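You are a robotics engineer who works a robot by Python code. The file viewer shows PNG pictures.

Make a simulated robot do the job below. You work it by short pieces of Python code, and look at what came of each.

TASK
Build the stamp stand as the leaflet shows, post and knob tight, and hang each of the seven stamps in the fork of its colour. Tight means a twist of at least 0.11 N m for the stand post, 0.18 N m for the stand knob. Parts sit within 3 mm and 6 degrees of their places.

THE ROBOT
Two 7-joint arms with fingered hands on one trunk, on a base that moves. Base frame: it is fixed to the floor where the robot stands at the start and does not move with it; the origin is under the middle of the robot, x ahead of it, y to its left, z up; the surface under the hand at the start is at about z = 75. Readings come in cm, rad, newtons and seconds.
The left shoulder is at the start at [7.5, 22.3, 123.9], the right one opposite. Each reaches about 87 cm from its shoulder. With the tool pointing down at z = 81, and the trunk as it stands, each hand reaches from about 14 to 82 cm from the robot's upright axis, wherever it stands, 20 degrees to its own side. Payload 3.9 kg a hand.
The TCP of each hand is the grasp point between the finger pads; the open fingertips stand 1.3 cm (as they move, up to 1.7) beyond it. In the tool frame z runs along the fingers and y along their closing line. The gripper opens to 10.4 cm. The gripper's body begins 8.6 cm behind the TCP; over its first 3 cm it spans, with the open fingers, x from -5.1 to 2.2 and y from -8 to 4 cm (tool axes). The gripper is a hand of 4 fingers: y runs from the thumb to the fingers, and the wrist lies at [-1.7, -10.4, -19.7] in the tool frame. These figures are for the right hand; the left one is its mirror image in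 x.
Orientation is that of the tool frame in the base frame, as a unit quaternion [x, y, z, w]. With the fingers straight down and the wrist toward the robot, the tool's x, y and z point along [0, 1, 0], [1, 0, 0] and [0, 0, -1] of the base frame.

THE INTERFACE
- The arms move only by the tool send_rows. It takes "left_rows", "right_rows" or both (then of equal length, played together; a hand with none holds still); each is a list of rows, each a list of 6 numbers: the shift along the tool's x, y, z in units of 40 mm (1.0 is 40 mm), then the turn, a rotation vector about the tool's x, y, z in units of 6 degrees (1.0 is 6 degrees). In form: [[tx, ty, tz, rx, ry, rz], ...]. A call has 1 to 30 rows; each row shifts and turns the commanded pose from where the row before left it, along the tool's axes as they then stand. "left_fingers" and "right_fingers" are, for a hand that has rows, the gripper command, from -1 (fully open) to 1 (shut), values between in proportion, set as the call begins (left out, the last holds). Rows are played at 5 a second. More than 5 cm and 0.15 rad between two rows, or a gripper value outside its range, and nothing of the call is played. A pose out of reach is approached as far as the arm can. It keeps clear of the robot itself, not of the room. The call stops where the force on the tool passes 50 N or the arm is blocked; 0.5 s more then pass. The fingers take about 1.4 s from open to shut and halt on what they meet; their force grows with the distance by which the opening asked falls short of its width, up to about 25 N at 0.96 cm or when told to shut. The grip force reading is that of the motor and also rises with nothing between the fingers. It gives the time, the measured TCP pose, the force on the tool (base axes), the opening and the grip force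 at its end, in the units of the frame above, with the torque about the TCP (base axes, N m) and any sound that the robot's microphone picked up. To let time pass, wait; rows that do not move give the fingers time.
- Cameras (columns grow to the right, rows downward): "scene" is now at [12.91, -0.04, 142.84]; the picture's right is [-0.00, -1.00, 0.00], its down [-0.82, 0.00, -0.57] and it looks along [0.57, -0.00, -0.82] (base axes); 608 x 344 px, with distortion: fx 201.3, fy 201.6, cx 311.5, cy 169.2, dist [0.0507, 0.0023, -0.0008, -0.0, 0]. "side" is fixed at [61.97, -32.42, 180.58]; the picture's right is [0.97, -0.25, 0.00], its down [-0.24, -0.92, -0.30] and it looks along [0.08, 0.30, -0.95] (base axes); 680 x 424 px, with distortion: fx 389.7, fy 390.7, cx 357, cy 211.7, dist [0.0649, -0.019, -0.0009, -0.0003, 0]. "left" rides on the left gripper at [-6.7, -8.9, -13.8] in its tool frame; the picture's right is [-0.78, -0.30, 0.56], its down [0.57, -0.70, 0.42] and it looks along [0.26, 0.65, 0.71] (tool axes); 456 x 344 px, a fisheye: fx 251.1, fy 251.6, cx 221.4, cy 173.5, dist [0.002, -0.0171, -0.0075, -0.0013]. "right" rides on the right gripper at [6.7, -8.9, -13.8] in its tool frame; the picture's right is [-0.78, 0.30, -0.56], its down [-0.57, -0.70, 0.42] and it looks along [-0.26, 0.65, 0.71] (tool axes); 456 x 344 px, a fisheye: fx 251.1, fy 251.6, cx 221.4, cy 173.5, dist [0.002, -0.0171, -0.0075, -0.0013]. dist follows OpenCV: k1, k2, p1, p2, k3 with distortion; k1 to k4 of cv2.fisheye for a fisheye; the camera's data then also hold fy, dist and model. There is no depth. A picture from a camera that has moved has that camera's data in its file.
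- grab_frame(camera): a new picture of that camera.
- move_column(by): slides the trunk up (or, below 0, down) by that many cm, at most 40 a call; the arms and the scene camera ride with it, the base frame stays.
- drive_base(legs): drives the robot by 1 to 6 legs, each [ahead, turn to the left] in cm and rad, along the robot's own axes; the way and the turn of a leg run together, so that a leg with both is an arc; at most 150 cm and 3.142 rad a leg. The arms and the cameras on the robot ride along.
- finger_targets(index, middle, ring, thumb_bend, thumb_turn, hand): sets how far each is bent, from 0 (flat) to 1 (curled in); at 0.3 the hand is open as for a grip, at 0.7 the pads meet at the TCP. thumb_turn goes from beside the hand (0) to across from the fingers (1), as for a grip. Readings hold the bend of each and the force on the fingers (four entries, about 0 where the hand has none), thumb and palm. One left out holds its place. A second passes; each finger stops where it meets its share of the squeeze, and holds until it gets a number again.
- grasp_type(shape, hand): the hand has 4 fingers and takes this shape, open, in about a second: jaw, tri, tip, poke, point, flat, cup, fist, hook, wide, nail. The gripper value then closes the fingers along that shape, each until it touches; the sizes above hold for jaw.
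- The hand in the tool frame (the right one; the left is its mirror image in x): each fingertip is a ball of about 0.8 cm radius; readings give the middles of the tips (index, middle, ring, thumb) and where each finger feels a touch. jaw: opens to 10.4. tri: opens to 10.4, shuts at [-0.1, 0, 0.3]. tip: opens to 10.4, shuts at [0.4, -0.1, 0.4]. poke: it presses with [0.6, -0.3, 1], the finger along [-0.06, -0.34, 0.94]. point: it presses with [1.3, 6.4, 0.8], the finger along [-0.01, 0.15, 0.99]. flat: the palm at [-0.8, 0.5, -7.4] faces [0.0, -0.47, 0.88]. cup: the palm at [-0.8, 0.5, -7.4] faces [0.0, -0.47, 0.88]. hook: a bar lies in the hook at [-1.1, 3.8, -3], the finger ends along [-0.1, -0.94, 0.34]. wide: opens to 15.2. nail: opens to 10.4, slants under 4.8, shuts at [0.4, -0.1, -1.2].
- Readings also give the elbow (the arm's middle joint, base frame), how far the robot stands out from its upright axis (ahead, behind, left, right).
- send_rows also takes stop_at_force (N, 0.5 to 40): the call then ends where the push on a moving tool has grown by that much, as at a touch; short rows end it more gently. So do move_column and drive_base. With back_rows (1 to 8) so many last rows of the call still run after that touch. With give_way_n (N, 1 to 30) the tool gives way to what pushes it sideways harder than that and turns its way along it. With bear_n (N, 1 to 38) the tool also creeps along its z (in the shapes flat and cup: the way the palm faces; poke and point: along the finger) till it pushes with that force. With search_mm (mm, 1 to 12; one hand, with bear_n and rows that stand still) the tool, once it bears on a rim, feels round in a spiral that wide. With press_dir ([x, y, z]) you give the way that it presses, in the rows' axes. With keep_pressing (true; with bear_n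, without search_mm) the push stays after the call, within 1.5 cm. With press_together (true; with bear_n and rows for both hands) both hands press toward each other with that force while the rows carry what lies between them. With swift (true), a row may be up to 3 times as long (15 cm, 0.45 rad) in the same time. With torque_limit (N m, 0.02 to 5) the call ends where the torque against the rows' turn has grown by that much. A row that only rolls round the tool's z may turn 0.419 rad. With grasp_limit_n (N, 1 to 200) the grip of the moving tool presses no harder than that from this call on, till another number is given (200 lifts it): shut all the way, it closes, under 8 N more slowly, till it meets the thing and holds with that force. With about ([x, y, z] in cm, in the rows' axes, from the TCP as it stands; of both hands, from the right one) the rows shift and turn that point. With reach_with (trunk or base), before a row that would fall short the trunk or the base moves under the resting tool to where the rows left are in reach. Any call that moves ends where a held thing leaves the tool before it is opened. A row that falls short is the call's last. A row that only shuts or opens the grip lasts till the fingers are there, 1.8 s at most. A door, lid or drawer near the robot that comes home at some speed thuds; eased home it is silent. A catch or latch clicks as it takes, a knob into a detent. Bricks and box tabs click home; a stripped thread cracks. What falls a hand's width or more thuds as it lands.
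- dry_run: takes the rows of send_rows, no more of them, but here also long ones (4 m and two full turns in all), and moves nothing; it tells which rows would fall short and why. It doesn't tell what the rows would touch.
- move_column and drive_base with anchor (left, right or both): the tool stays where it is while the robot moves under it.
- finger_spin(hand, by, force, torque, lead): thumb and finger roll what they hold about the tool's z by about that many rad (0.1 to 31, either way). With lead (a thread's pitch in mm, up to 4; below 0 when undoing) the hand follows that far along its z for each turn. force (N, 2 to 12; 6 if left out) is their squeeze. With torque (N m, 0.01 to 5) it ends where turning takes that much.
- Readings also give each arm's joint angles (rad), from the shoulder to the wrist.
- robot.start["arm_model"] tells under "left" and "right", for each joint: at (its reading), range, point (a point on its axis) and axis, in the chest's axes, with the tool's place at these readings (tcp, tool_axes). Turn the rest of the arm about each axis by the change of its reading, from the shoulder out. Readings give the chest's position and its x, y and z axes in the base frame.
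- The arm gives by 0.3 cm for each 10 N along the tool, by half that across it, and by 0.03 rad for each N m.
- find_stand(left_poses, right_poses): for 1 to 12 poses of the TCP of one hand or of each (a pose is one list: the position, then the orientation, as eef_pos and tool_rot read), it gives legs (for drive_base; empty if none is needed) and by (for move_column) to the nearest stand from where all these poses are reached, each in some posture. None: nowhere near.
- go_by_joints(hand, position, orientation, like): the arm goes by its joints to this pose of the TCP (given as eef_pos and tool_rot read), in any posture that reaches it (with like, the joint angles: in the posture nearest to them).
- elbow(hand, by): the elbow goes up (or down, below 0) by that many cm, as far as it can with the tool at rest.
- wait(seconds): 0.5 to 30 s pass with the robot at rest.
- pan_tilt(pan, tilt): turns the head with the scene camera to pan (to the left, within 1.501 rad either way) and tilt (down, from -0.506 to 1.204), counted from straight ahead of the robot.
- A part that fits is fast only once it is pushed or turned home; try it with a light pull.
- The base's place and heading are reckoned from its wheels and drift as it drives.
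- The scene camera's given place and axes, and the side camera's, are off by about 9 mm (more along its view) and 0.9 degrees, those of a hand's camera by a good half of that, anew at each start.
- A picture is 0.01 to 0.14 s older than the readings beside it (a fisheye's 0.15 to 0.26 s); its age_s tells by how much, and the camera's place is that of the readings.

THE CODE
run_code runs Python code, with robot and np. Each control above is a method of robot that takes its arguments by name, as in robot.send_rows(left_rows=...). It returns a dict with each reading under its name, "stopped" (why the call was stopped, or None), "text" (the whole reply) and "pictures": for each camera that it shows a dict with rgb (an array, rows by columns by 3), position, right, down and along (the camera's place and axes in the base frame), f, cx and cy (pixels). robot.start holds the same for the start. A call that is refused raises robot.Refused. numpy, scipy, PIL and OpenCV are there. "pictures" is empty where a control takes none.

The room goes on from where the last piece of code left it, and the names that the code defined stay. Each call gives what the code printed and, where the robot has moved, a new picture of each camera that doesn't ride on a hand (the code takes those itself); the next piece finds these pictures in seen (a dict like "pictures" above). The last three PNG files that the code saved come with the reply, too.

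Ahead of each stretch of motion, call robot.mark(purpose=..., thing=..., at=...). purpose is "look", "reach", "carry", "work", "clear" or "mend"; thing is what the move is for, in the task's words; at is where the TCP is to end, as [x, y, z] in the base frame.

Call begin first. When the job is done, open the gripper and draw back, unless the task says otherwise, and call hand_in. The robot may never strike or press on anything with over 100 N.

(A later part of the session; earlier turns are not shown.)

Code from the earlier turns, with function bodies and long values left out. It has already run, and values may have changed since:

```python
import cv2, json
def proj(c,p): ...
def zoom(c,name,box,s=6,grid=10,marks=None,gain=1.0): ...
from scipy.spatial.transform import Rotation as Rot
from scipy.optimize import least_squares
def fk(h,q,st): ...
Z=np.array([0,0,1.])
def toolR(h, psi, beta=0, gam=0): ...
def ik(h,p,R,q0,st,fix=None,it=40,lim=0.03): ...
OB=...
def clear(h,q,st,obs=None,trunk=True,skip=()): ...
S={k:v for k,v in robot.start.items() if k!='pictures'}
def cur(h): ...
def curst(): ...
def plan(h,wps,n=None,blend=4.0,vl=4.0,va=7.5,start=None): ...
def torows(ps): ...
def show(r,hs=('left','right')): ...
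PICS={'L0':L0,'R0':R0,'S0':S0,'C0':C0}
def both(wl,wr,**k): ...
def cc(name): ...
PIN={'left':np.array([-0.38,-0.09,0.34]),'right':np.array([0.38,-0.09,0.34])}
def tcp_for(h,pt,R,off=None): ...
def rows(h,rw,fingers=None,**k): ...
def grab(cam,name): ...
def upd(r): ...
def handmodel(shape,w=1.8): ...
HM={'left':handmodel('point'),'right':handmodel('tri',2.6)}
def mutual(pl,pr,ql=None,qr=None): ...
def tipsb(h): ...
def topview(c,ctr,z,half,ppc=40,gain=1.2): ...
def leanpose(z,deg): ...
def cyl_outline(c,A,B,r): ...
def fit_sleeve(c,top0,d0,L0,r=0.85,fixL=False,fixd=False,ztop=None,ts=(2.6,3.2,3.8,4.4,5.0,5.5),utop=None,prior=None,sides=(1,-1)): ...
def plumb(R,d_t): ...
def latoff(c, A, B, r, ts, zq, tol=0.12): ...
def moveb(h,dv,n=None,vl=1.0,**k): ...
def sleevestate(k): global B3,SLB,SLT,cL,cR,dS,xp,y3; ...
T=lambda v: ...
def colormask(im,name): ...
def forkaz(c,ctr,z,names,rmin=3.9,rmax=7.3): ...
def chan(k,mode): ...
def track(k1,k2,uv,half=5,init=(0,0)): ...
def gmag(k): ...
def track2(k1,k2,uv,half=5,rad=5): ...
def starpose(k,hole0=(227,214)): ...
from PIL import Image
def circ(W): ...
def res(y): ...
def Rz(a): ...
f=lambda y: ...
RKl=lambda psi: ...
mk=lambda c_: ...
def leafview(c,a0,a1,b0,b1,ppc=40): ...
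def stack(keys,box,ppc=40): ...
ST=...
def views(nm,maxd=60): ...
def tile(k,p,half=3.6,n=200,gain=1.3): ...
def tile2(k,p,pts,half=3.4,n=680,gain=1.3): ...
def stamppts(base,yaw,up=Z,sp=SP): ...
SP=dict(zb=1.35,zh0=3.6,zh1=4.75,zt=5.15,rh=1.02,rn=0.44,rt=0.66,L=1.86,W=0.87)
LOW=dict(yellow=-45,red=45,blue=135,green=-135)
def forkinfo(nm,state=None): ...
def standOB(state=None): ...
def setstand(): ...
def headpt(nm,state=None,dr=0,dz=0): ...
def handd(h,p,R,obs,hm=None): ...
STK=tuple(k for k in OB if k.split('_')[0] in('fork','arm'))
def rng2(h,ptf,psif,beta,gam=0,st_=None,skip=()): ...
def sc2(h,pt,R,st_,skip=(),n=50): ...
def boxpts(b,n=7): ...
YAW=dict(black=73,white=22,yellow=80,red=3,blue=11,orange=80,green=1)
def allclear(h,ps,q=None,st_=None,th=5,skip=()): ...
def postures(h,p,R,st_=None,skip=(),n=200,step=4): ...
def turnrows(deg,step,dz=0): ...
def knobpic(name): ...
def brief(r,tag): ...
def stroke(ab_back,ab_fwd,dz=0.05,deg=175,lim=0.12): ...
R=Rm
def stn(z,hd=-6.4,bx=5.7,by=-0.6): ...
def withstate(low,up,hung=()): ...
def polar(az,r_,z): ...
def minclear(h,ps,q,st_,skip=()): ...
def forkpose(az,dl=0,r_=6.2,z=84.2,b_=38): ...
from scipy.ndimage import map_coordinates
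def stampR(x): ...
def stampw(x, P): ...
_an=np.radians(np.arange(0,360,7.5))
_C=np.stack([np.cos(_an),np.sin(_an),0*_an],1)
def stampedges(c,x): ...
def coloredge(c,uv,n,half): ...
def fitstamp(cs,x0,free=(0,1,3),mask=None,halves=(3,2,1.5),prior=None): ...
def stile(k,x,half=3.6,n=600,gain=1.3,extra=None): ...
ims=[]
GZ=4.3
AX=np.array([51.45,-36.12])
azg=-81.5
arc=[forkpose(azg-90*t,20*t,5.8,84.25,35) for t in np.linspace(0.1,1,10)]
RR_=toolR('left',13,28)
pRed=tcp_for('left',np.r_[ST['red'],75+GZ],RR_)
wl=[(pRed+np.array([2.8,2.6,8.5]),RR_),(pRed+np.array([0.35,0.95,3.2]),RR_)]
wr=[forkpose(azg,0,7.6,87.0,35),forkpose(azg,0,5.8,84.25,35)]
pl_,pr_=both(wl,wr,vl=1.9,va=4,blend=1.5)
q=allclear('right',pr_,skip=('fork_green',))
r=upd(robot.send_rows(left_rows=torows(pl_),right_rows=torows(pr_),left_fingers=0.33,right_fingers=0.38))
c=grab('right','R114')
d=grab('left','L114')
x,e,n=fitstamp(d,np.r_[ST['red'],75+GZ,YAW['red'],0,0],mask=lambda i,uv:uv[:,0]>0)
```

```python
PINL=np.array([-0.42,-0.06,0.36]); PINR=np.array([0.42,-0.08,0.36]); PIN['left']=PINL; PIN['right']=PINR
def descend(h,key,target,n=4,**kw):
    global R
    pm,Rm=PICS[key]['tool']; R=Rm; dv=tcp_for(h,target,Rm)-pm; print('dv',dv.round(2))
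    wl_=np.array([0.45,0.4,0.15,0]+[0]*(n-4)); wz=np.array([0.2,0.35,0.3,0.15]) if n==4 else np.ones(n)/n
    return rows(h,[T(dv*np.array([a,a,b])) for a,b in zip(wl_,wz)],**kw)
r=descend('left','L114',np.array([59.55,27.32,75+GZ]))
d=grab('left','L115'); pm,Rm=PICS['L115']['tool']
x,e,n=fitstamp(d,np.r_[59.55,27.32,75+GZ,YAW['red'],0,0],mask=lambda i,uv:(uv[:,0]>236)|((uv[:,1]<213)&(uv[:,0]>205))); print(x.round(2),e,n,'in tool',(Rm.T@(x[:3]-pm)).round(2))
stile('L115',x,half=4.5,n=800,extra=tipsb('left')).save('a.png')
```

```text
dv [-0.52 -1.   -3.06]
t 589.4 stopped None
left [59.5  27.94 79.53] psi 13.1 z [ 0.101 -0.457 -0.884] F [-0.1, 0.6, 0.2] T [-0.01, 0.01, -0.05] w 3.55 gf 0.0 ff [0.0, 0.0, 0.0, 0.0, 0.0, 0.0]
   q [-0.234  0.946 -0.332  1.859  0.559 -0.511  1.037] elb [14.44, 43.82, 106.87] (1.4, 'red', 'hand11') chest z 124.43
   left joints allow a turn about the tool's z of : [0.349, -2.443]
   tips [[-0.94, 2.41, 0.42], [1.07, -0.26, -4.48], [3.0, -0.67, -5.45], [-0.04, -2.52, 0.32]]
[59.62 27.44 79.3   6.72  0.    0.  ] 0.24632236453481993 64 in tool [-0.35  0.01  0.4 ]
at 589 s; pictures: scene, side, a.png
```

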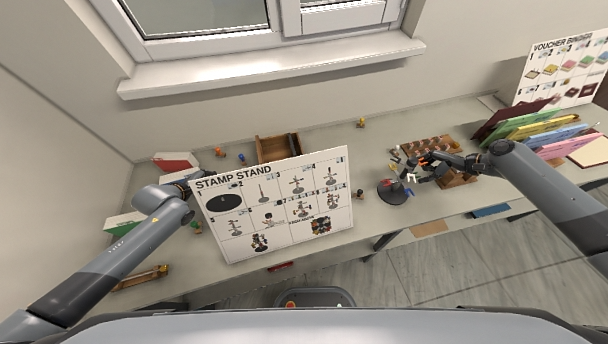

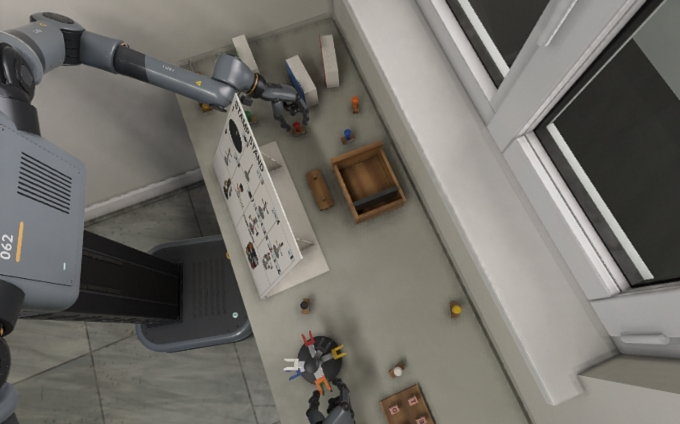

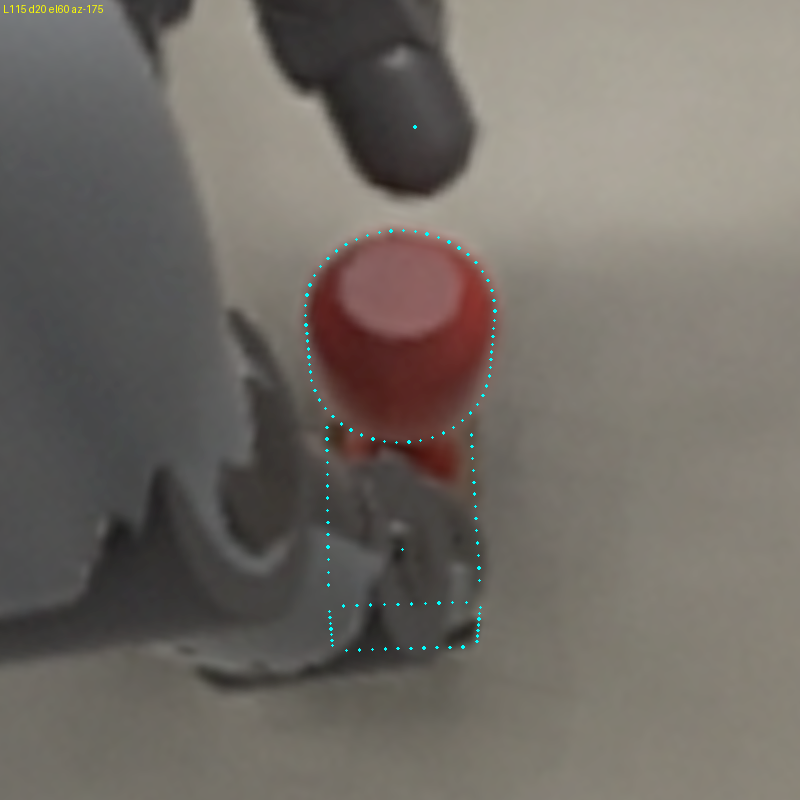

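```python
r=rows('left',[[0.015,0.012,0,0,0,0]]+[[0]*6]*3,fingers=1,grasp_limit_n=7)
d=grab('left','L116'); pm,Rm=PICS['L116']['tool']
x1=x.copy()
stile('L116',x1,half=4.5,n=800,extra=tipsb('left')).save('a.png'); print(tipsb('left').round(2))
```

```text
t 591.7 stopped None
left [59.38 27.95 79.59] psi 13.2 z [ 0.104 -0.456 -0.884] F [0.1, -0.5, 0.3] T [0.02, 0.04, 0.03] w 1.48 gf 7.0 ff [5.9, 0.0, 0.0, 0.0, 6.2, 0.0]
   q [-0.237  0.946 -0.33   1.861  0.559 -0.511  1.038] elb [14.44, 43.82, 106.87] (1.4, 'red', 'hand11') chest z 124.42
   left_mean force : [-0.58, -0.13, 0.45]
   left_touch : [[-0.59, 0.88, 0.41], None, None, [-0.16, -0.98, 0.47]]
   right_mean force : [-0.07, -0.15, -0.25]
   left joints allow a turn about the tool's z of : [0.349, -2.443]
   tips [[-0.78, 1.41, 0.37], [1.24, -0.33, -5.42], [2.9, -0.61, -6.26], [0.02, -1.58, 0.33]]
[[60.95 27.43 79.62]
 [58.24 31.41 83.8 ]
 [57.55 33.16 83.77]
 [57.87 27.46 79.29]]
at 592 s; pictures: scene, side, a.png
```

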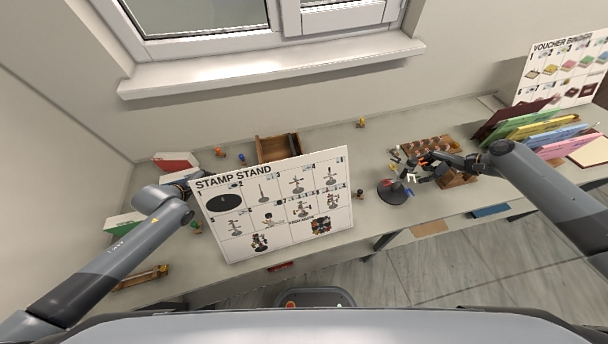

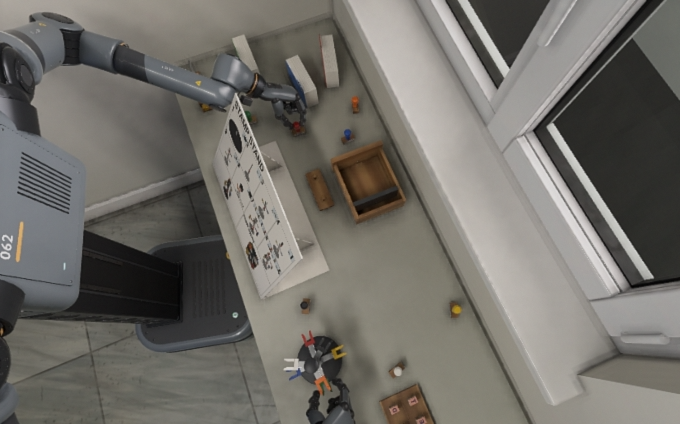

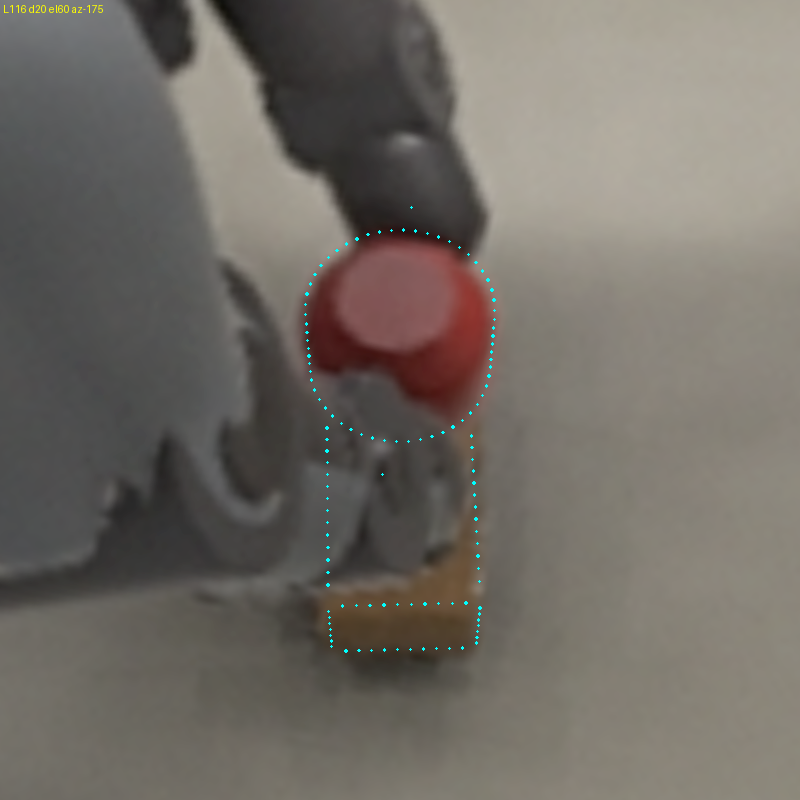

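```python
HELD={}
def hold(h,key,nm,yaw,zc=None,pt=None):
    pm,Rm=PICS[key]['tool']; tp=np.array(S[h+'_fingertips']); mid=(tp[0]+tp[3])/2 if pt is None else np.array(pt); w=pm+Rm@mid
    w[2]=75+GZ if zc is None else zc; HELD[h]=dict(nm=nm,p=Rm.T@(w-pm),R=Rm.T@Rz(yaw)); sethm(h); print('held',HELD[h]['p'].round(2),'world',w.round(2))
def sethm(h):
    H=HELD[h]; P=np.array([[0,0,0,1.0],[0,0,-1.6,0.5],[1.1,0,-3.6,1.1],[-1.1,0,-3.6,1.1],[0,0,-3.6,1.1]]); Q=H['p']+P[:,:3]@H['R'].T
    if h=='left': Q[:,0]*=-1
    HM[h]=np.vstack([handmodel('tip',1.6),np.c_[Q,P[:,3]]])
def heldpose(h,pt,yaw):
    H=HELD[h]; R_=Rz(yaw)@H['R'].T; return (np.array(pt,float)-R_@H['p'],R_)
def heldx(h,key=None):
    pm,Rm=cur(h) if key is None else PICS[key]['tool']; H=HELD[h]; Rs=Rm@H['R']; up=Rs[:,2]; rv=np.cross(Z,up); Ry=Rot.from_rotvec(rv).as_matrix().T@Rs
    return np.r_[pm+Rm@H['p'],np.degrees(np.arctan2(Ry[1,0],Ry[0,0])),np.degrees(rv[:2])]
hold('left','L116','red',6.3); OB.pop('red',None)
az=98.5; x0=heldx('left','L116'); yw=az-90
pre=headpt('red',dr=2.9,dz=0.65); print(pre.round(2))
wps=[heldpose('left',x0[:3]+[0.5,0.3,2.2],6.3),heldpose('left',[64,28.5,88],6.3),heldpose('left',[66,22,98],2),heldpose('left',[66,-5,100],0),heldpose('left',[61,-25,100],5),heldpose('left',pre+[1.5,-0.3,10],yw),heldpose('left',pre,yw)]
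ps=plan('left',wps,vl=3.6,va=5); ql=allclear('left',ps,skip=('table',)); mutual(ps,[cur('right')])
q=np.array(S['left_joint angles'])
for i,(pp,RR) in enumerate(ps[1:]):
    q,e=ik('left',pp,RR,q,curst())
    if i%3==0: print(i,pp.round(0),q.round(2),fk('left',q,curst())[2][3].round(0),clear('left',q,curst(),skip=('table',)))
```

```text
held [-0.33 -0.08  0.45] world [59.37 27.38 79.3 ]
[ 50.25 -28.06  85.75]
left rows 27 err 0.0 margin (0.39, 4) q [ 0.69  0.02 -1.37  1.47 -0.12 -1.39  2.17] elb [ 33.  14. 102.] {'fork_red': (-0.1, 'hand24', 25), 'bbox': (1.5, 'hand13', 0), 'leaflet': (1.6, 'hand0', 0), 'fork_black': (2.0, 'hand24', 22), 'black': (2.5, 'hand22', 26), 'arm_red': (2.9, 'hand24', 25), 'finL': (4.2, 'fore', 26), 'arm_black': (4.3, 'hand24', 23)}
mutual (12.2, 25, 'hand22', 'hand17')
0 [60. 28. 81.] [-0.24  0.98 -0.31  1.89  0.59 -0.53  1.05] [ 15.  45. 108.] (1.5, 'bbox', 'hand13')
3 [64. 28. 90.] [-0.1   1.13 -0.26  1.97  0.78 -0.68  1.07] [ 19.  47. 111.] (2.2, 'leaflet', 'fore')
6 [66. 22. 98.] [ 0.08  1.17 -0.28  2.09  0.83 -0.87  1.15] [ 23.  46. 113.] (6.4, 'lwall', 'fore')
9 [66. 11. 99.] [ 0.3   1.   -0.49  2.12  0.63 -1.05  1.32] [ 28.  43. 109.] (6.6, 'leaflet', 'fore')
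12 [ 66.   1. 100.] [ 0.51  0.77 -0.69  2.06  0.46 -1.2   1.45] [ 33.  36. 107.] (5.6, 'leaflet', 'fore')
15 [ 65.  -9. 100.] [ 0.68  0.53 -0.85  1.93  0.31 -1.33  1.59] [ 37.  29. 106.] (3.9, 'leaflet', 'fore')
18 [ 62. -19. 100.] [ 0.81  0.27 -0.99  1.74  0.18 -1.42  1.75] [ 39.  20. 106.] (3.5, 'leaflet', 'fore')
21 [ 57. -26.  98.] [ 0.83  0.08 -1.13  1.63  0.06 -1.51  1.92] [ 37.  15. 106.] (2.8, 'leaflet', 'hand5')
24 [ 51. -28.  91.] [ 0.73  0.02 -1.3   1.56 -0.07 -1.48  2.09] [ 35.  14. 103.] (2.0, 'fork_red', 'hand24')
at 592 s; pictures: none, as the robot has not moved
```

```python
def carrywps(h,az,dx,r1,pre,yw):
    t=Rz(az)@np.array([0,-1.,0]); u=Rz(az)@np.array([1.,0,0]); base=np.r_[AX,pre[2]]+u*r1
    return [heldpose(h,base+t*(dx+1)+Z*10,yw),heldpose(h,base+t*dx+Z*0.6,yw),heldpose(h,pre,yw)]
for dx,r1 in((0,9.0),(2,8.7),(3.5,8.5),(3.5,7.8)):
    wps=[heldpose('left',x0[:3]+[0.5,0.3,2.2],6.3),heldpose('left',[64,28.5,88],6.3),heldpose('left',[66,22,98],2),heldpose('left',[66,-5,100.5],0),heldpose('left',[62,-25,100.5],5)]+carrywps('left',az,dx,r1,pre,yw)
    ps=plan('left',wps,vl=3.6,va=5,blend=3); print(dx,r1,end=' '); ql=allclear('left',plan('left',wps,vl=1.0,va=5,blend=3)[:],skip=('table','bbox'),th=3)
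    tail=plan('left',wps[-3:],vl=0.7,va=5,blend=3,start=wps[-4]); allclear('left',tail[::-1],q=ql,th=3)
print(len(ps))
```

```text
0 9.0 left rows 94 err 0.0 margin (0.39, 4) q [ 0.69  0.02 -1.38  1.47 -0.12 -1.39  2.17] elb [ 33.  14. 102.] {'fork_red': (0.6, 'hand21', 93), 'leaflet': (1.3, 'hand5', 91), 'black': (2.3, 'hand22', 92), 'fork_black': (2.9, 'hand22', 81)}
left rows 34 err 0.0 margin (0.43, 2) q [ 0.91  0.13 -1.03  1.58  0.17 -1.43  1.81] elb [ 39.  16. 108.] {'fork_red': (0.7, 'hand24', 2), 'leaflet': (1.3, 'hand5', 1), 'black': (2.3, 'hand22', 0), 'fork_black': (2.9, 'hand22', 16)}
2 8.7 left rows 93 err 0.0 margin (0.39, 4) q [ 0.68  0.02 -1.37  1.47 -0.12 -1.39  2.16] elb [ 33.  14. 102.] {'fork_red': (0.4, 'hand23', 88), 'leaflet': (1.3, 'hand5', 86), 'black': (2.4, 'hand22', 91), 'fork_black': (2.6, 'hand24', 80)}
left rows 33 err 0.0 margin (0.43, 2) q [ 0.91  0.13 -1.03  1.58  0.17 -1.43  1.81] elb [ 39.  16. 108.] {'fork_red': (0.4, 'hand23', 4), 'leaflet': (1.3, 'hand5', 3), 'black': (2.4, 'hand22', 0), 'fork_black': (2.7, 'hand23', 18)}
3.5 8.5 left rows 93 err 0.0 margin (0.39, 4) q [ 0.68  0.02 -1.37  1.47 -0.13 -1.38  2.16] elb [ 33.  14. 102.] {'fork_red': (0.4, 'hand23', 88), 'leaflet': (1.4, 'hand0', 4), 'black': (2.5, 'hand22', 91), 'fork_black': (2.5, 'hand20', 82)}
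left rows 33 err 0.0 margin (0.42, 2) q [ 0.91  0.13 -1.03  1.58  0.17 -1.43  1.81] elb [ 39.  16. 108.] {'fork_red': (0.5, 'hand23', 4), 'leaflet': (1.4, 'hand5', 7), 'black': (2.4, 'hand22', 0), 'fork_black': (2.5, 'hand20', 13)}
3.5 7.8 left rows 93 err 0.0 margin (0.39, 4) q [ 0.68  0.02 -1.37  1.47 -0.13 -1.39  2.16] elb [ 33.  14. 102.] {'fork_red': (0.0, 'hand23', 88), 'leaflet': (1.4, 'hand0', 4), 'fork_black': (1.8, 'hand20', 82), 'black': (2.5, 'hand22', 91), 'arm_red': (2.9, 'hand23', 87)}
left rows 33 err 0.0 margin (0.42, 2) q [ 0.91  0.13 -1.03  1.58  0.17 -1.43  1.81] elb [ 39.  16. 108.] {'fork_red': (0.0, 'hand23', 5), 'leaflet': (1.8, 'hand5', 0), 'fork_black': (1.8, 'hand20', 13), 'black': (2.5, 'hand22', 0), 'arm_red': (2.9, 'hand23', 4)}
28
at 592 s; pictures: none, as the robot has not moved
```

```python
base=polar(az,9.0,pre[2])
wps=[heldpose('left',x0[:3]+[0.5,0.3,2.2],6.3),heldpose('left',[64,28.5,88],6.3),heldpose('left',[66,22,98],2),heldpose('left',[66,-5,100.5],0),heldpose('left',[62,-25,100.5],5),heldpose('left',base+[1,-0.1,11],yw),heldpose('left',base+Z*6.5,yw)]
ps=plan('left',wps,vl=3.3,va=5,blend=3); allclear('left',ps,skip=('table',),th=3.5)
robot.mark(purpose='carry',thing='red stamp',at=[float(v) for v in heldpose('left',headpt('red'),yw)[0].round(1)])
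r=upd(robot.send_rows(left_rows=torows(ps))); show(r)
c=grab('right','R117'); d=grab('left','L117'); xs=heldx('left','L117'); print(xs.round(2),S['left_fingertips'])
Image.fromarray(np.hstack([stile('L117',xs,half=5,n=650),stile('R117',xs,half=5,n=650)])).save('a.png')
Image.fromarray(np.hstack([d['rgb'],c['rgb']])).resize((1596,602),Image.LANCZOS).save('b.png')
```

```text
left rows 28 err 0.0 margin (0.39, 4) q [ 0.73  0.05 -1.3   1.65 -0.07 -1.54  2.09] elb [ 35.  15. 103.] {'leaflet': (1.5, 'hand0', 1), 'bbox': (1.6, 'hand13', 0), 'fork_black': (2.8, 'hand22', 25)}
t 597.8 stopped None
left [ 49.92 -26.68  92.25] psi 15.4 z [ 0.125 -0.451 -0.884] F [0.5, -0.7, -0.2] T [-0.01, -0.01, 0.03] w 1.69 gf 7.5 ff [5.9, 0.1, 0.1, 0.0, 5.9, 0.1]
   q [ 0.768  0.077 -1.332  1.655 -0.03  -1.534  2.135] elb [35.74, 15.2, 103.87] (2.2, 'leaflet', 'hand8') chest z 124.59
right [ 52.5  -42.3   84.51] psi 8.4 z [-0.081  0.571 -0.817] F [0.4, 0.6, 1.3] T [-0.01, 0.01, -0.03] w 3.26 gf 0.0 ff [0.0, 0.0, 0.1, 0.1, 0.0, 0.1]
   q [ 0.038  1.059 -0.19   1.553  1.822 -0.923 -0.274] elb [11.3, -48.88, 109.98] (1.7, 'fork_green', 'hand11') chest z 124.59
   left_touch : [[-0.7, 0.89, 0.45], None, None, [-0.23, -1.06, 0.36]]
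   left joints allow a turn about the tool's z of : [5.061, -0.524]
[ 4.993e+01 -2.723e+01  9.205e+01  8.490e+00  2.000e-02 -2.100e-01] [[-0.78, 1.41, 0.37], [1.17, -0.19, -5.7], [3.02, -0.45, -6.53], [-0.16, -1.6, 0.16]]
at 598 s; pictures: scene, side, a.png, b.png
```

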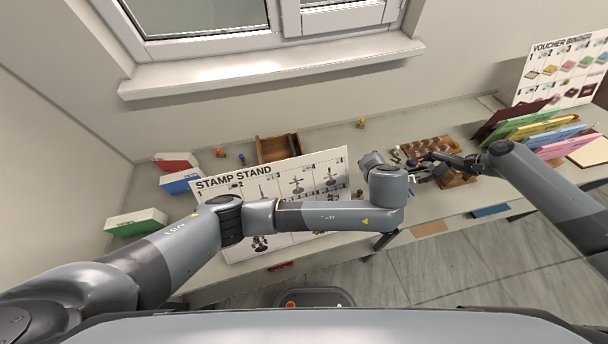

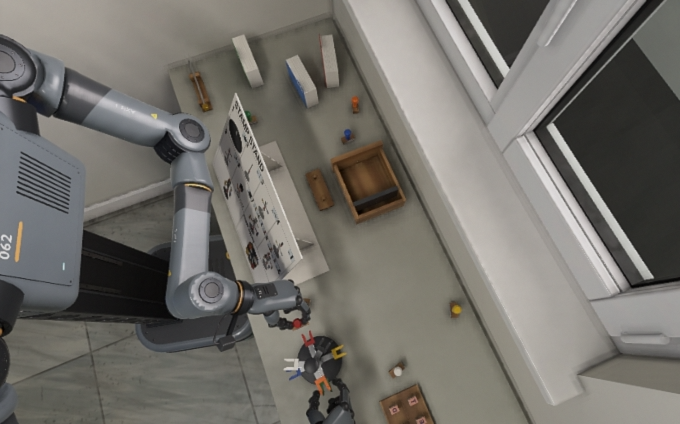

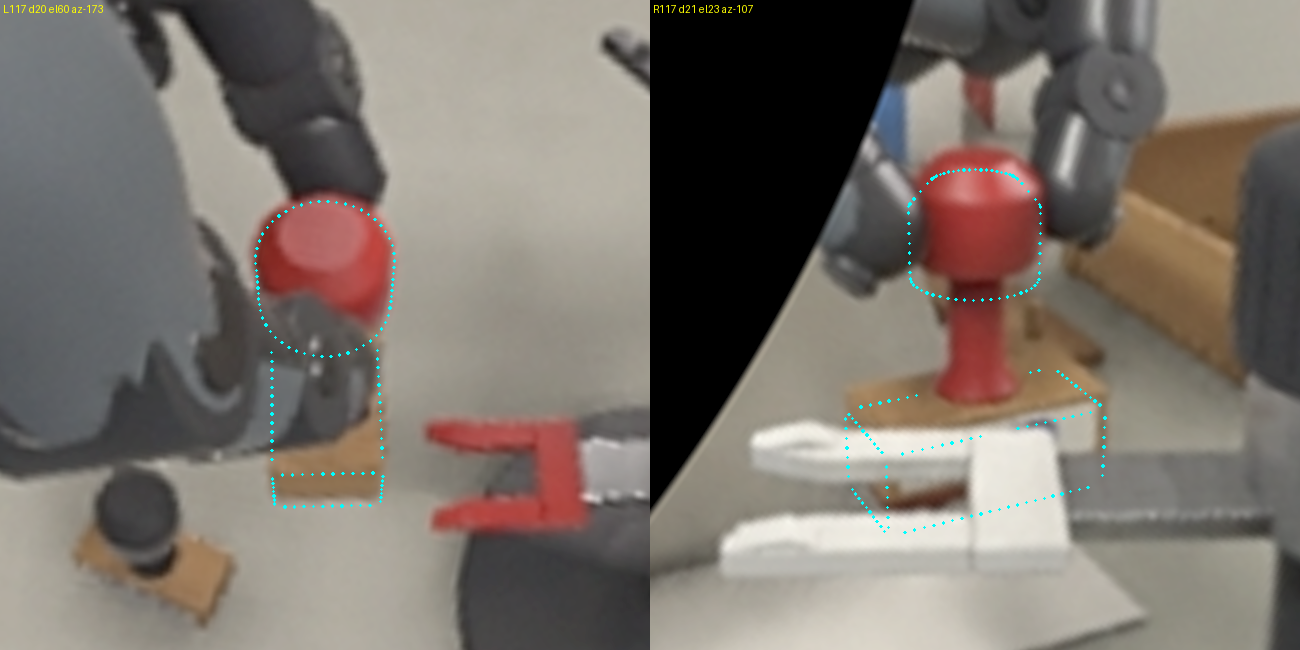

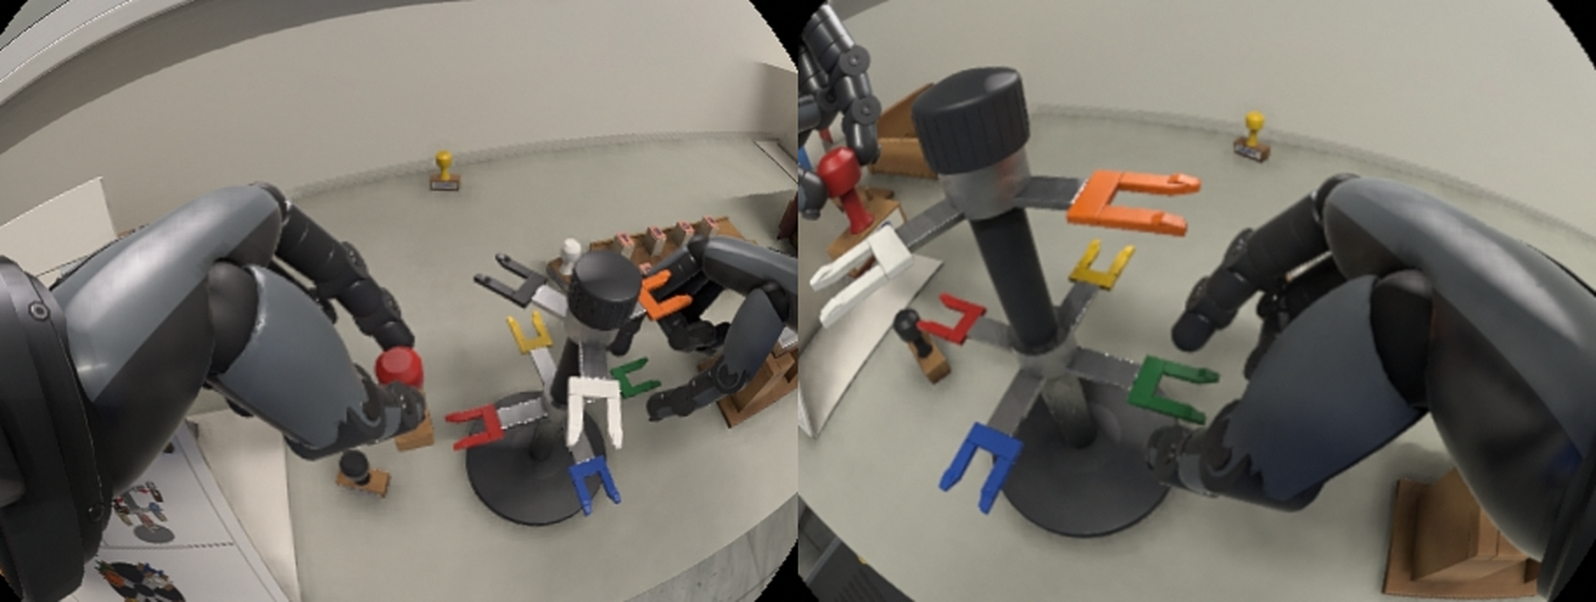

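```python
pre=headpt('red',dr=2.9,dz=0.6)
ps=plan('left',[heldpose('left',polar(az,9.0,pre[2]+0.3),yw),heldpose('left',pre,yw)],vl=1.5,va=3,blend=1,start=PICS['L117']['tool']); allclear('left',ps,th=2.5)
r=upd(robot.send_rows(left_rows=torows(ps))); show(r,('left',))
c=grab('right','R118'); d=grab('left','L118'); xs=heldx('left','L118'); print(xs.round(2))
def forkpts(az,r0,z,ax=None):
    ax=AX if ax is None else ax; r_in=r0-0.5; r_tip=r0+1.85; P=[]
    for s in(-1,1):
        for t in np.linspace(0,1,9): P+=[[r_in-0.8+t*(r_tip-r_in+0.8),s*1.05,0],[r_in+t*1.65,s*0.55,0]]
        P+=[[r_tip,s*0.8,0]]
    for t in np.linspace(-1,1,7): P+=[[r_in,t*0.55,0],[r_in-0.8,t*1.05,0]]
    return np.r_[ax,z]+np.array(P)@Rz(az).T
fp=forkpts(az,5.25,84.3)
Image.fromarray(np.hstack([stile('L118',xs,half=5,n=680,extra=fp),stile('R118',xs,half=5,n=680,extra=fp)])).save('a.png')
```

```text
left rows 6 err 0.0 margin (0.45, 2) q [ 0.73  0.04 -1.41  1.48 -0.08 -1.39  2.22] elb [ 35.  15. 103.] {'fork_red': (0.6, 'hand21', 5), 'leaflet': (1.3, 'hand5', 3), 'black': (2.2, 'hand22', 4)}
t 599.4 stopped None
left [ 50.16 -27.55  86.14] psi 15.4 z [ 0.125 -0.451 -0.884] F [-0.3, -0.6, -0.3] T [-0.03, -0.01, -0.03] w 1.69 gf 7.4 ff [5.9, 0.0, 0.0, 0.0, 5.9, 0.0]
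   q [ 0.733  0.044 -1.408  1.482 -0.079 -1.391  2.21 ] elb [34.59, 14.59, 103.1] (0.5, 'fork_red', 'hand21') chest z 124.62
   left_touch : [[-0.58, 0.88, 0.24], None, None, [-0.16, -1.02, 0.32]]
   left joints allow a turn about the tool's z of : [5.585, -0.524]
[ 50.2  -28.09  85.85   8.55  -0.    -0.1 ]
at 599 s; pictures: scene, side, a.png
```

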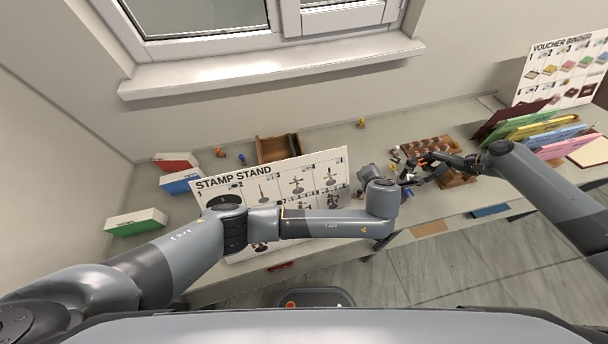

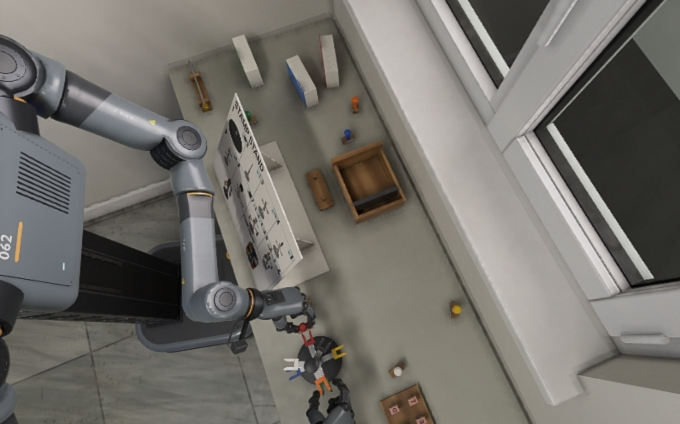

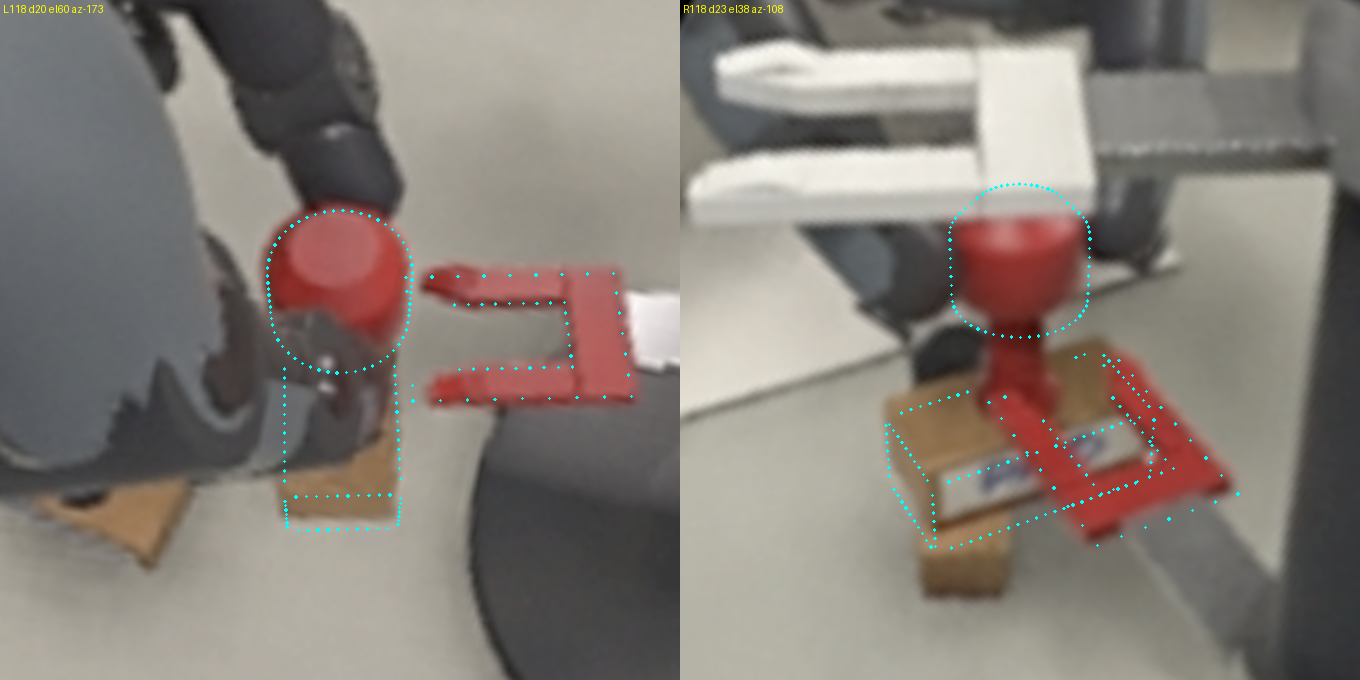

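```python
def rad(x): v=np.array(x[:2])-AX; return np.hypot(*v),np.degrees(np.arctan2(v[1],v[0]))%360
pm,R=PICS['L118']['tool']; dv=polar(az,5.28,xs[2]-0.3)-xs[:3]; dv[:2]+=Rz(az)[:2,0]*(-0.05); print(dv.round(2))
r=rows('left',[T(dv*w) for w in(0.12,0.2,0.2,0.18,0.14,0.1,0.06)],stop_at_force=2.2)
c=grab('right','R119'); d=grab('left','L119'); xs=heldx('left','L119'); print(xs.round(2),rad(xs))
Image.fromarray(np.hstack([stile('L119',xs,half=4,n=680,extra=fp),stile('R119',xs,half=4,n=680,extra=fp)])).save('a.png')
```

```text
[ 0.47 -2.86 -0.3 ]
t 601.4 stopped None
left [ 50.78 -30.45  85.76] psi 15.4 z [ 0.125 -0.451 -0.884] F [0.2, 1.2, -0.7] T [0.0, -0.03, -0.01] w 1.69 gf 6.8 ff [6.1, 0.0, 0.0, 0.0, 5.9, 0.1]
   q [ 0.862 -0.023 -1.478  1.363  0.033 -1.354  2.302] elb [36.02, 11.94, 105.28] (-0.3, 'fork_red', 'hand21') chest z 124.3
   left_touch : [[-0.62, 0.94, 0.31], None, None, [-0.18, -1.0, 0.3]]
   left joints allow a turn about the tool's z of : [3.316, -0.349]
   tips [[-0.78, 1.41, 0.37], [1.17, -0.19, -5.7], [3.02, -0.45, -6.53], [0.0, -1.57, 0.24]]
[ 50.87 -30.89  85.49   8.56  -0.    -0.17] (np.float64(5.260520360494187), np.float64(96.36362809508422))
at 602 s; pictures: scene, side, a.png
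```

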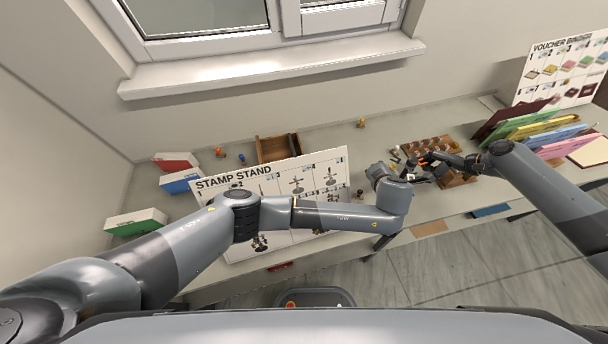

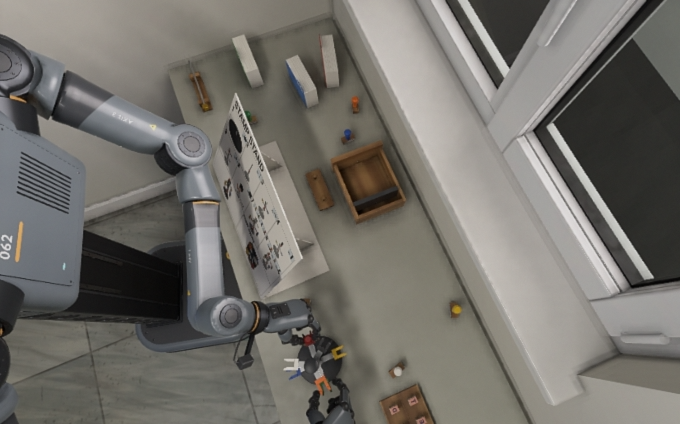

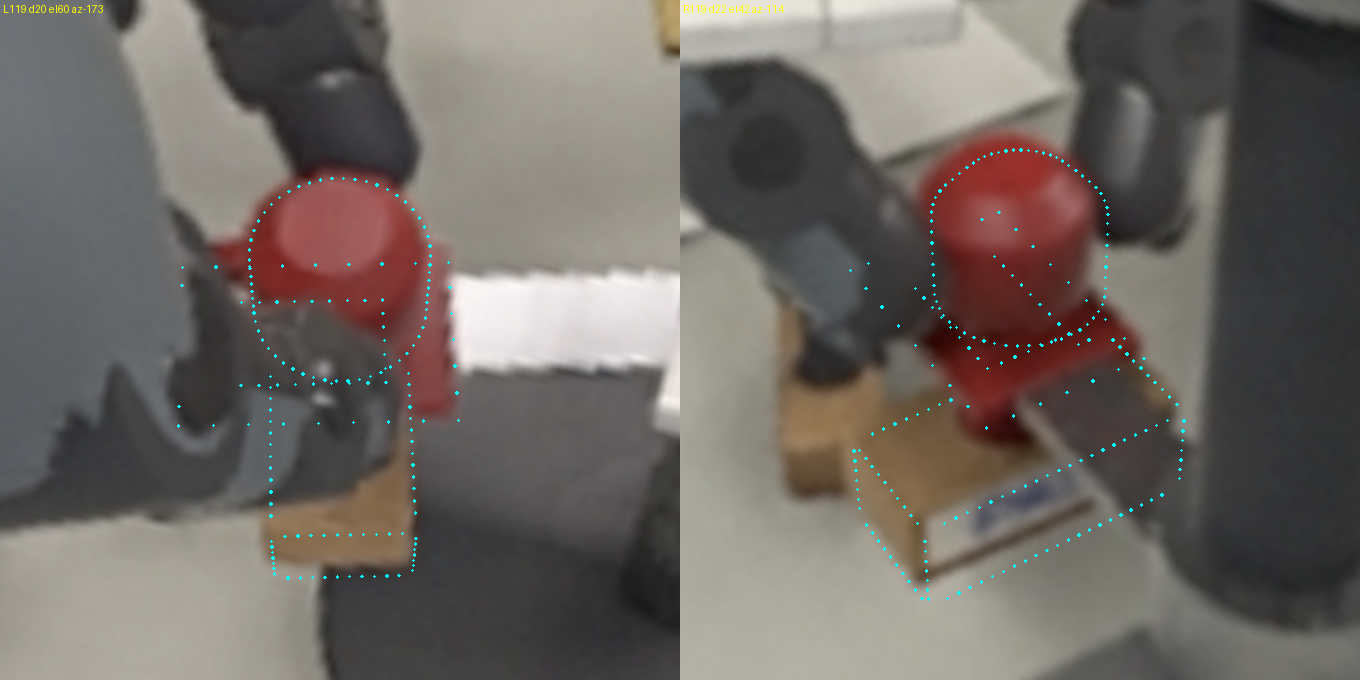

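```python
pm,R=PICS['L119']['tool']
r=rows('left',[T(np.array([0,0,-0.15]))]*2+[T(np.array([0,0,-0.08]))]*7,stop_at_force=1.5)
c=grab('right','R120'); d=grab('left','L120'); xs=heldx('left','L120'); print(xs.round(2),rad(xs))
Image.fromarray(np.hstack([stile('L120',xs,half=4,n=680,extra=fp),stile('R120',xs,half=4,n=680,extra=fp)])).save('a.png')
```

```text
t 603.5 stopped stopped in row 7 (left hand): the force on the tool changed by as much as was asked; the commanded pose now lies on the row's line, as far along as the tool got
left [ 50.79 -30.45  85.29] psi 15.4 z [ 0.125 -0.451 -0.884] F [-0.7, 1.3, 1.1] T [-0.05, 0.03, -0.01] w 1.69 gf 7.3 ff [6.2, 0.0, 0.0, 0.1, 6.1, 0.0]
   q [ 0.857 -0.028 -1.48   1.349  0.03  -1.346  2.302] elb [35.77, 11.75, 105.12] (-0.3, 'fork_red', 'hand20') chest z 124.3
   left_touch : [[-0.68, 0.94, 0.34], None, None, [-0.12, -0.94, 0.36]]
   left joints allow a turn about the tool's z of : [3.316, -0.349]
   stopped in row 7 (left hand) : the force on the tool changed by as much as was asked; the commanded pose now lies on the row's line, as far along as the tool got
   tips [[-0.78, 1.41, 0.37], [1.17, -0.19, -5.7], [3.02, -0.45, -6.53], [0.0, -1.57, 0.24]]
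[ 5.078e+01 -3.094e+01  8.510e+01  8.520e+00  3.000e-02 -1.400e-01] (np.float64(5.227927162895319), np.float64(97.38077541610781))
at 603 s; pictures: scene, side, a.png
```

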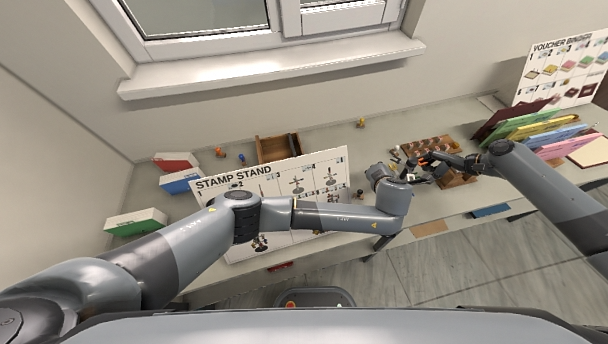

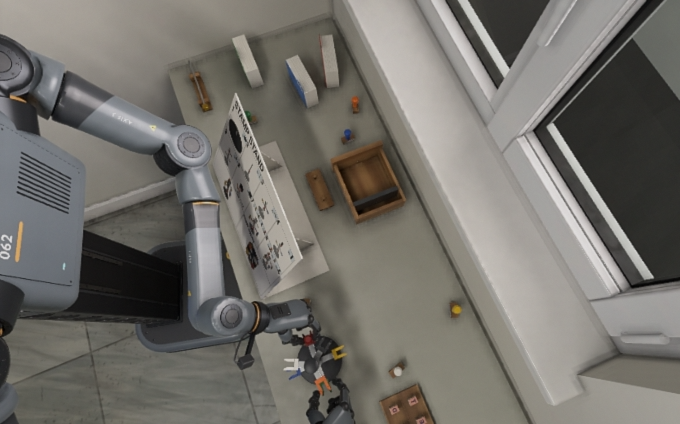

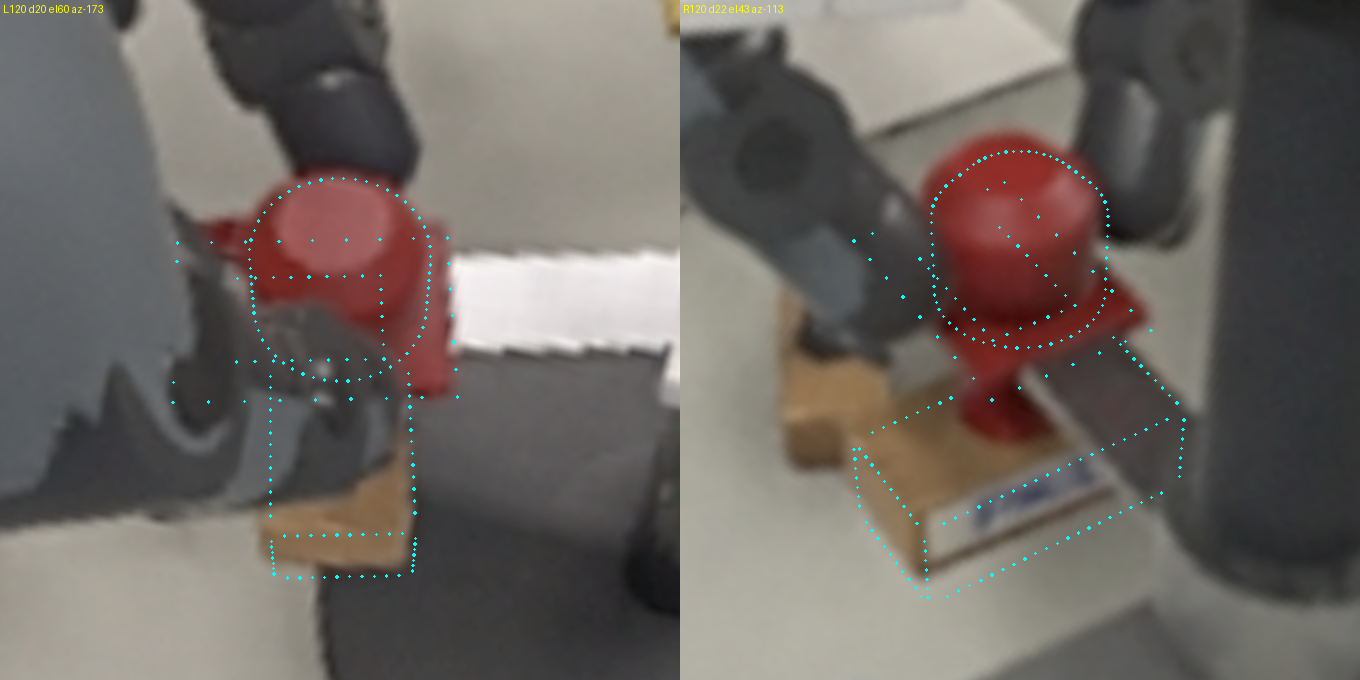

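```python
HM['left']=handmodel('tip',3.4)
for nm in('blue','green'):
  for azf in(98,106):
    withstate(azf-LOW[nm],azf-LOW[nm],['red'] if nm=='blue' else ['red','blue']); o={k:b for k,b in OB.items() if k not in('fork_'+nm,nm)}
    for b_ in(28,33):
        line=[]
        for dl in(0,7,14):
            Rp=toolR('left',azf-90+dl,b_); Rk_=toolR('left',YAW[nm]+dl,b_)
            line.append('d%d pick %s in %s out %s'%(dl,handd('left',tcp_for('left',np.r_[ST[nm],79.3],Rk_),Rk_,o)[:2],handd('left',tcp_for('left',headpt(nm,dz=0.3),Rp),Rp,o)[:2],handd('left',tcp_for('left',headpt(nm,dr=3.7,dz=1.5),Rp),Rp,o)[:2]))
        print(nm,azf,b_,' | '.join(line))
withstate(53.0,53.0,['red'])
```

```text
blue 98 28 d0 pick (1.9, 'orange') in (1.4, 'fork_white') out (0.9, 'leaflet') | d7 pick (2.3, 'orange') in (1.6, 'fork_white') out (1.1, 'leaflet') | d14 pick (2.7, 'orange') in (1.8, 'fork_white') out (1.5, 'leaflet')
blue 98 33 d0 pick (1.8, 'orange') in (1.9, 'fork_white') out (0.3, 'leaflet') | d7 pick (2.1, 'orange') in (2.2, 'fork_white') out (0.4, 'leaflet') | d14 pick (2.7, 'orange') in (2.3, 'fork_white') out (0.9, 'leaflet')
blue 106 28 d0 pick (1.9, 'orange') in (1.4, 'fork_white') out (1.7, 'leaflet') | d7 pick (2.3, 'orange') in (1.6, 'fork_white') out (1.8, 'leaflet') | d14 pick (2.7, 'orange') in (1.8, 'fork_white') out (1.9, 'leaflet')
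blue 106 33 d0 pick (1.8, 'orange') in (1.9, 'fork_white') out (1.0, 'leaflet') | d7 pick (2.1, 'orange') in (2.2, 'fork_white') out (1.4, 'leaflet') | d14 pick (2.7, 'orange') in (2.3, 'fork_white') out (1.5, 'leaflet')
green 98 28 d0 pick (3.3, 'gbox') in (1.9, 'fork_orange') out (0.9, 'leaflet') | d7 pick (3.1, 'gbox') in (1.6, 'fork_orange') out (1.1, 'leaflet') | d14 pick (3.2, 'gbox') in (1.4, 'fork_orange') out (1.5, 'leaflet')
green 98 33 d0 pick (2.7, 'gbox') in (2.4, 'fork_orange') out (0.3, 'leaflet') | d7 pick (2.5, 'gbox') in (2.2, 'fork_orange') out (0.4, 'leaflet') | d14 pick (2.7, 'gbox') in (1.9, 'fork_orange') out (0.9, 'leaflet')
green 106 28 d0 pick (3.3, 'gbox') in (1.9, 'fork_orange') out (1.7, 'leaflet') | d7 pick (3.1, 'gbox') in (1.6, 'fork_orange') out (1.8, 'leaflet') | d14 pick (3.2, 'gbox') in (1.4, 'fork_orange') out (1.9, 'leaflet')
green 106 33 d0 pick (2.7, 'gbox') in (2.4, 'fork_orange') out (1.0, 'leaflet') | d7 pick (2.5, 'gbox') in (2.2, 'fork_orange') out (1.4, 'leaflet') | d14 pick (2.7, 'gbox') in (1.9, 'fork_orange') out (1.5, 'leaflet')
at 603 s; pictures: none, as the robot has not moved
```

```python
pl0,Rl0=PICS['L120']['tool']; u=Rz(az)[:,0]
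RB=toolR('left',19.5,30); pB=tcp_for('left',np.r_[ST['blue'],75+GZ],RB)
def leave(h,p0,R0,az_): 
    u=Rz(az_)[:,0]; return [(p0+u*0.9+Z*2.4,R0),(p0+u*2.8+Z*7+np.array([0.5,0,0]),R0)]
wps=leave('left',pl0,Rl0,az)+[(np.array([55,-26.5,98.5]),Rl0),(np.array([64,-20,101]),toolR('left',10,28)),(np.array([68,2,100.5]),toolR('left',10,29)),(np.array([72,21,92]),RB),(pB+np.array([0,0.6,3.3]),RB)]
ps=plan('left',wps,vl=3.6,va=5,blend=2.5,start=(pl0,Rl0)); 
ps=[ps[0]]*2+ps; q=allclear('left',ps,th=3.5,skip=('head_red','fork_red','block_red')); allclear('left',plan('left',[(pB,RB)],start=wps[-1],vl=1),q=q,th=3.5)
```

```text
left rows 26 err 0.0 margin (0.37, 2) q [ 0.36  1.   -0.8   1.55  0.46 -0.51  1.53] elb [ 28.  42. 109.] {'leaflet': (0.0, 'fore', 23), 'fork_black': (1.9, 'hand16', 2)}
left rows 5 err 0.0 margin (0.98, 4) q [ 0.36  0.92 -0.81  1.45  0.4  -0.46  1.53] elb [ 29.  40. 107.] {'leaflet': (1.2, 'fore', 0), 'blue': (1.2, 'hand11', 4), 'orange': (2.2, 'hand13', 4)}
at 603 s; pictures: none, as the robot has not moved
```

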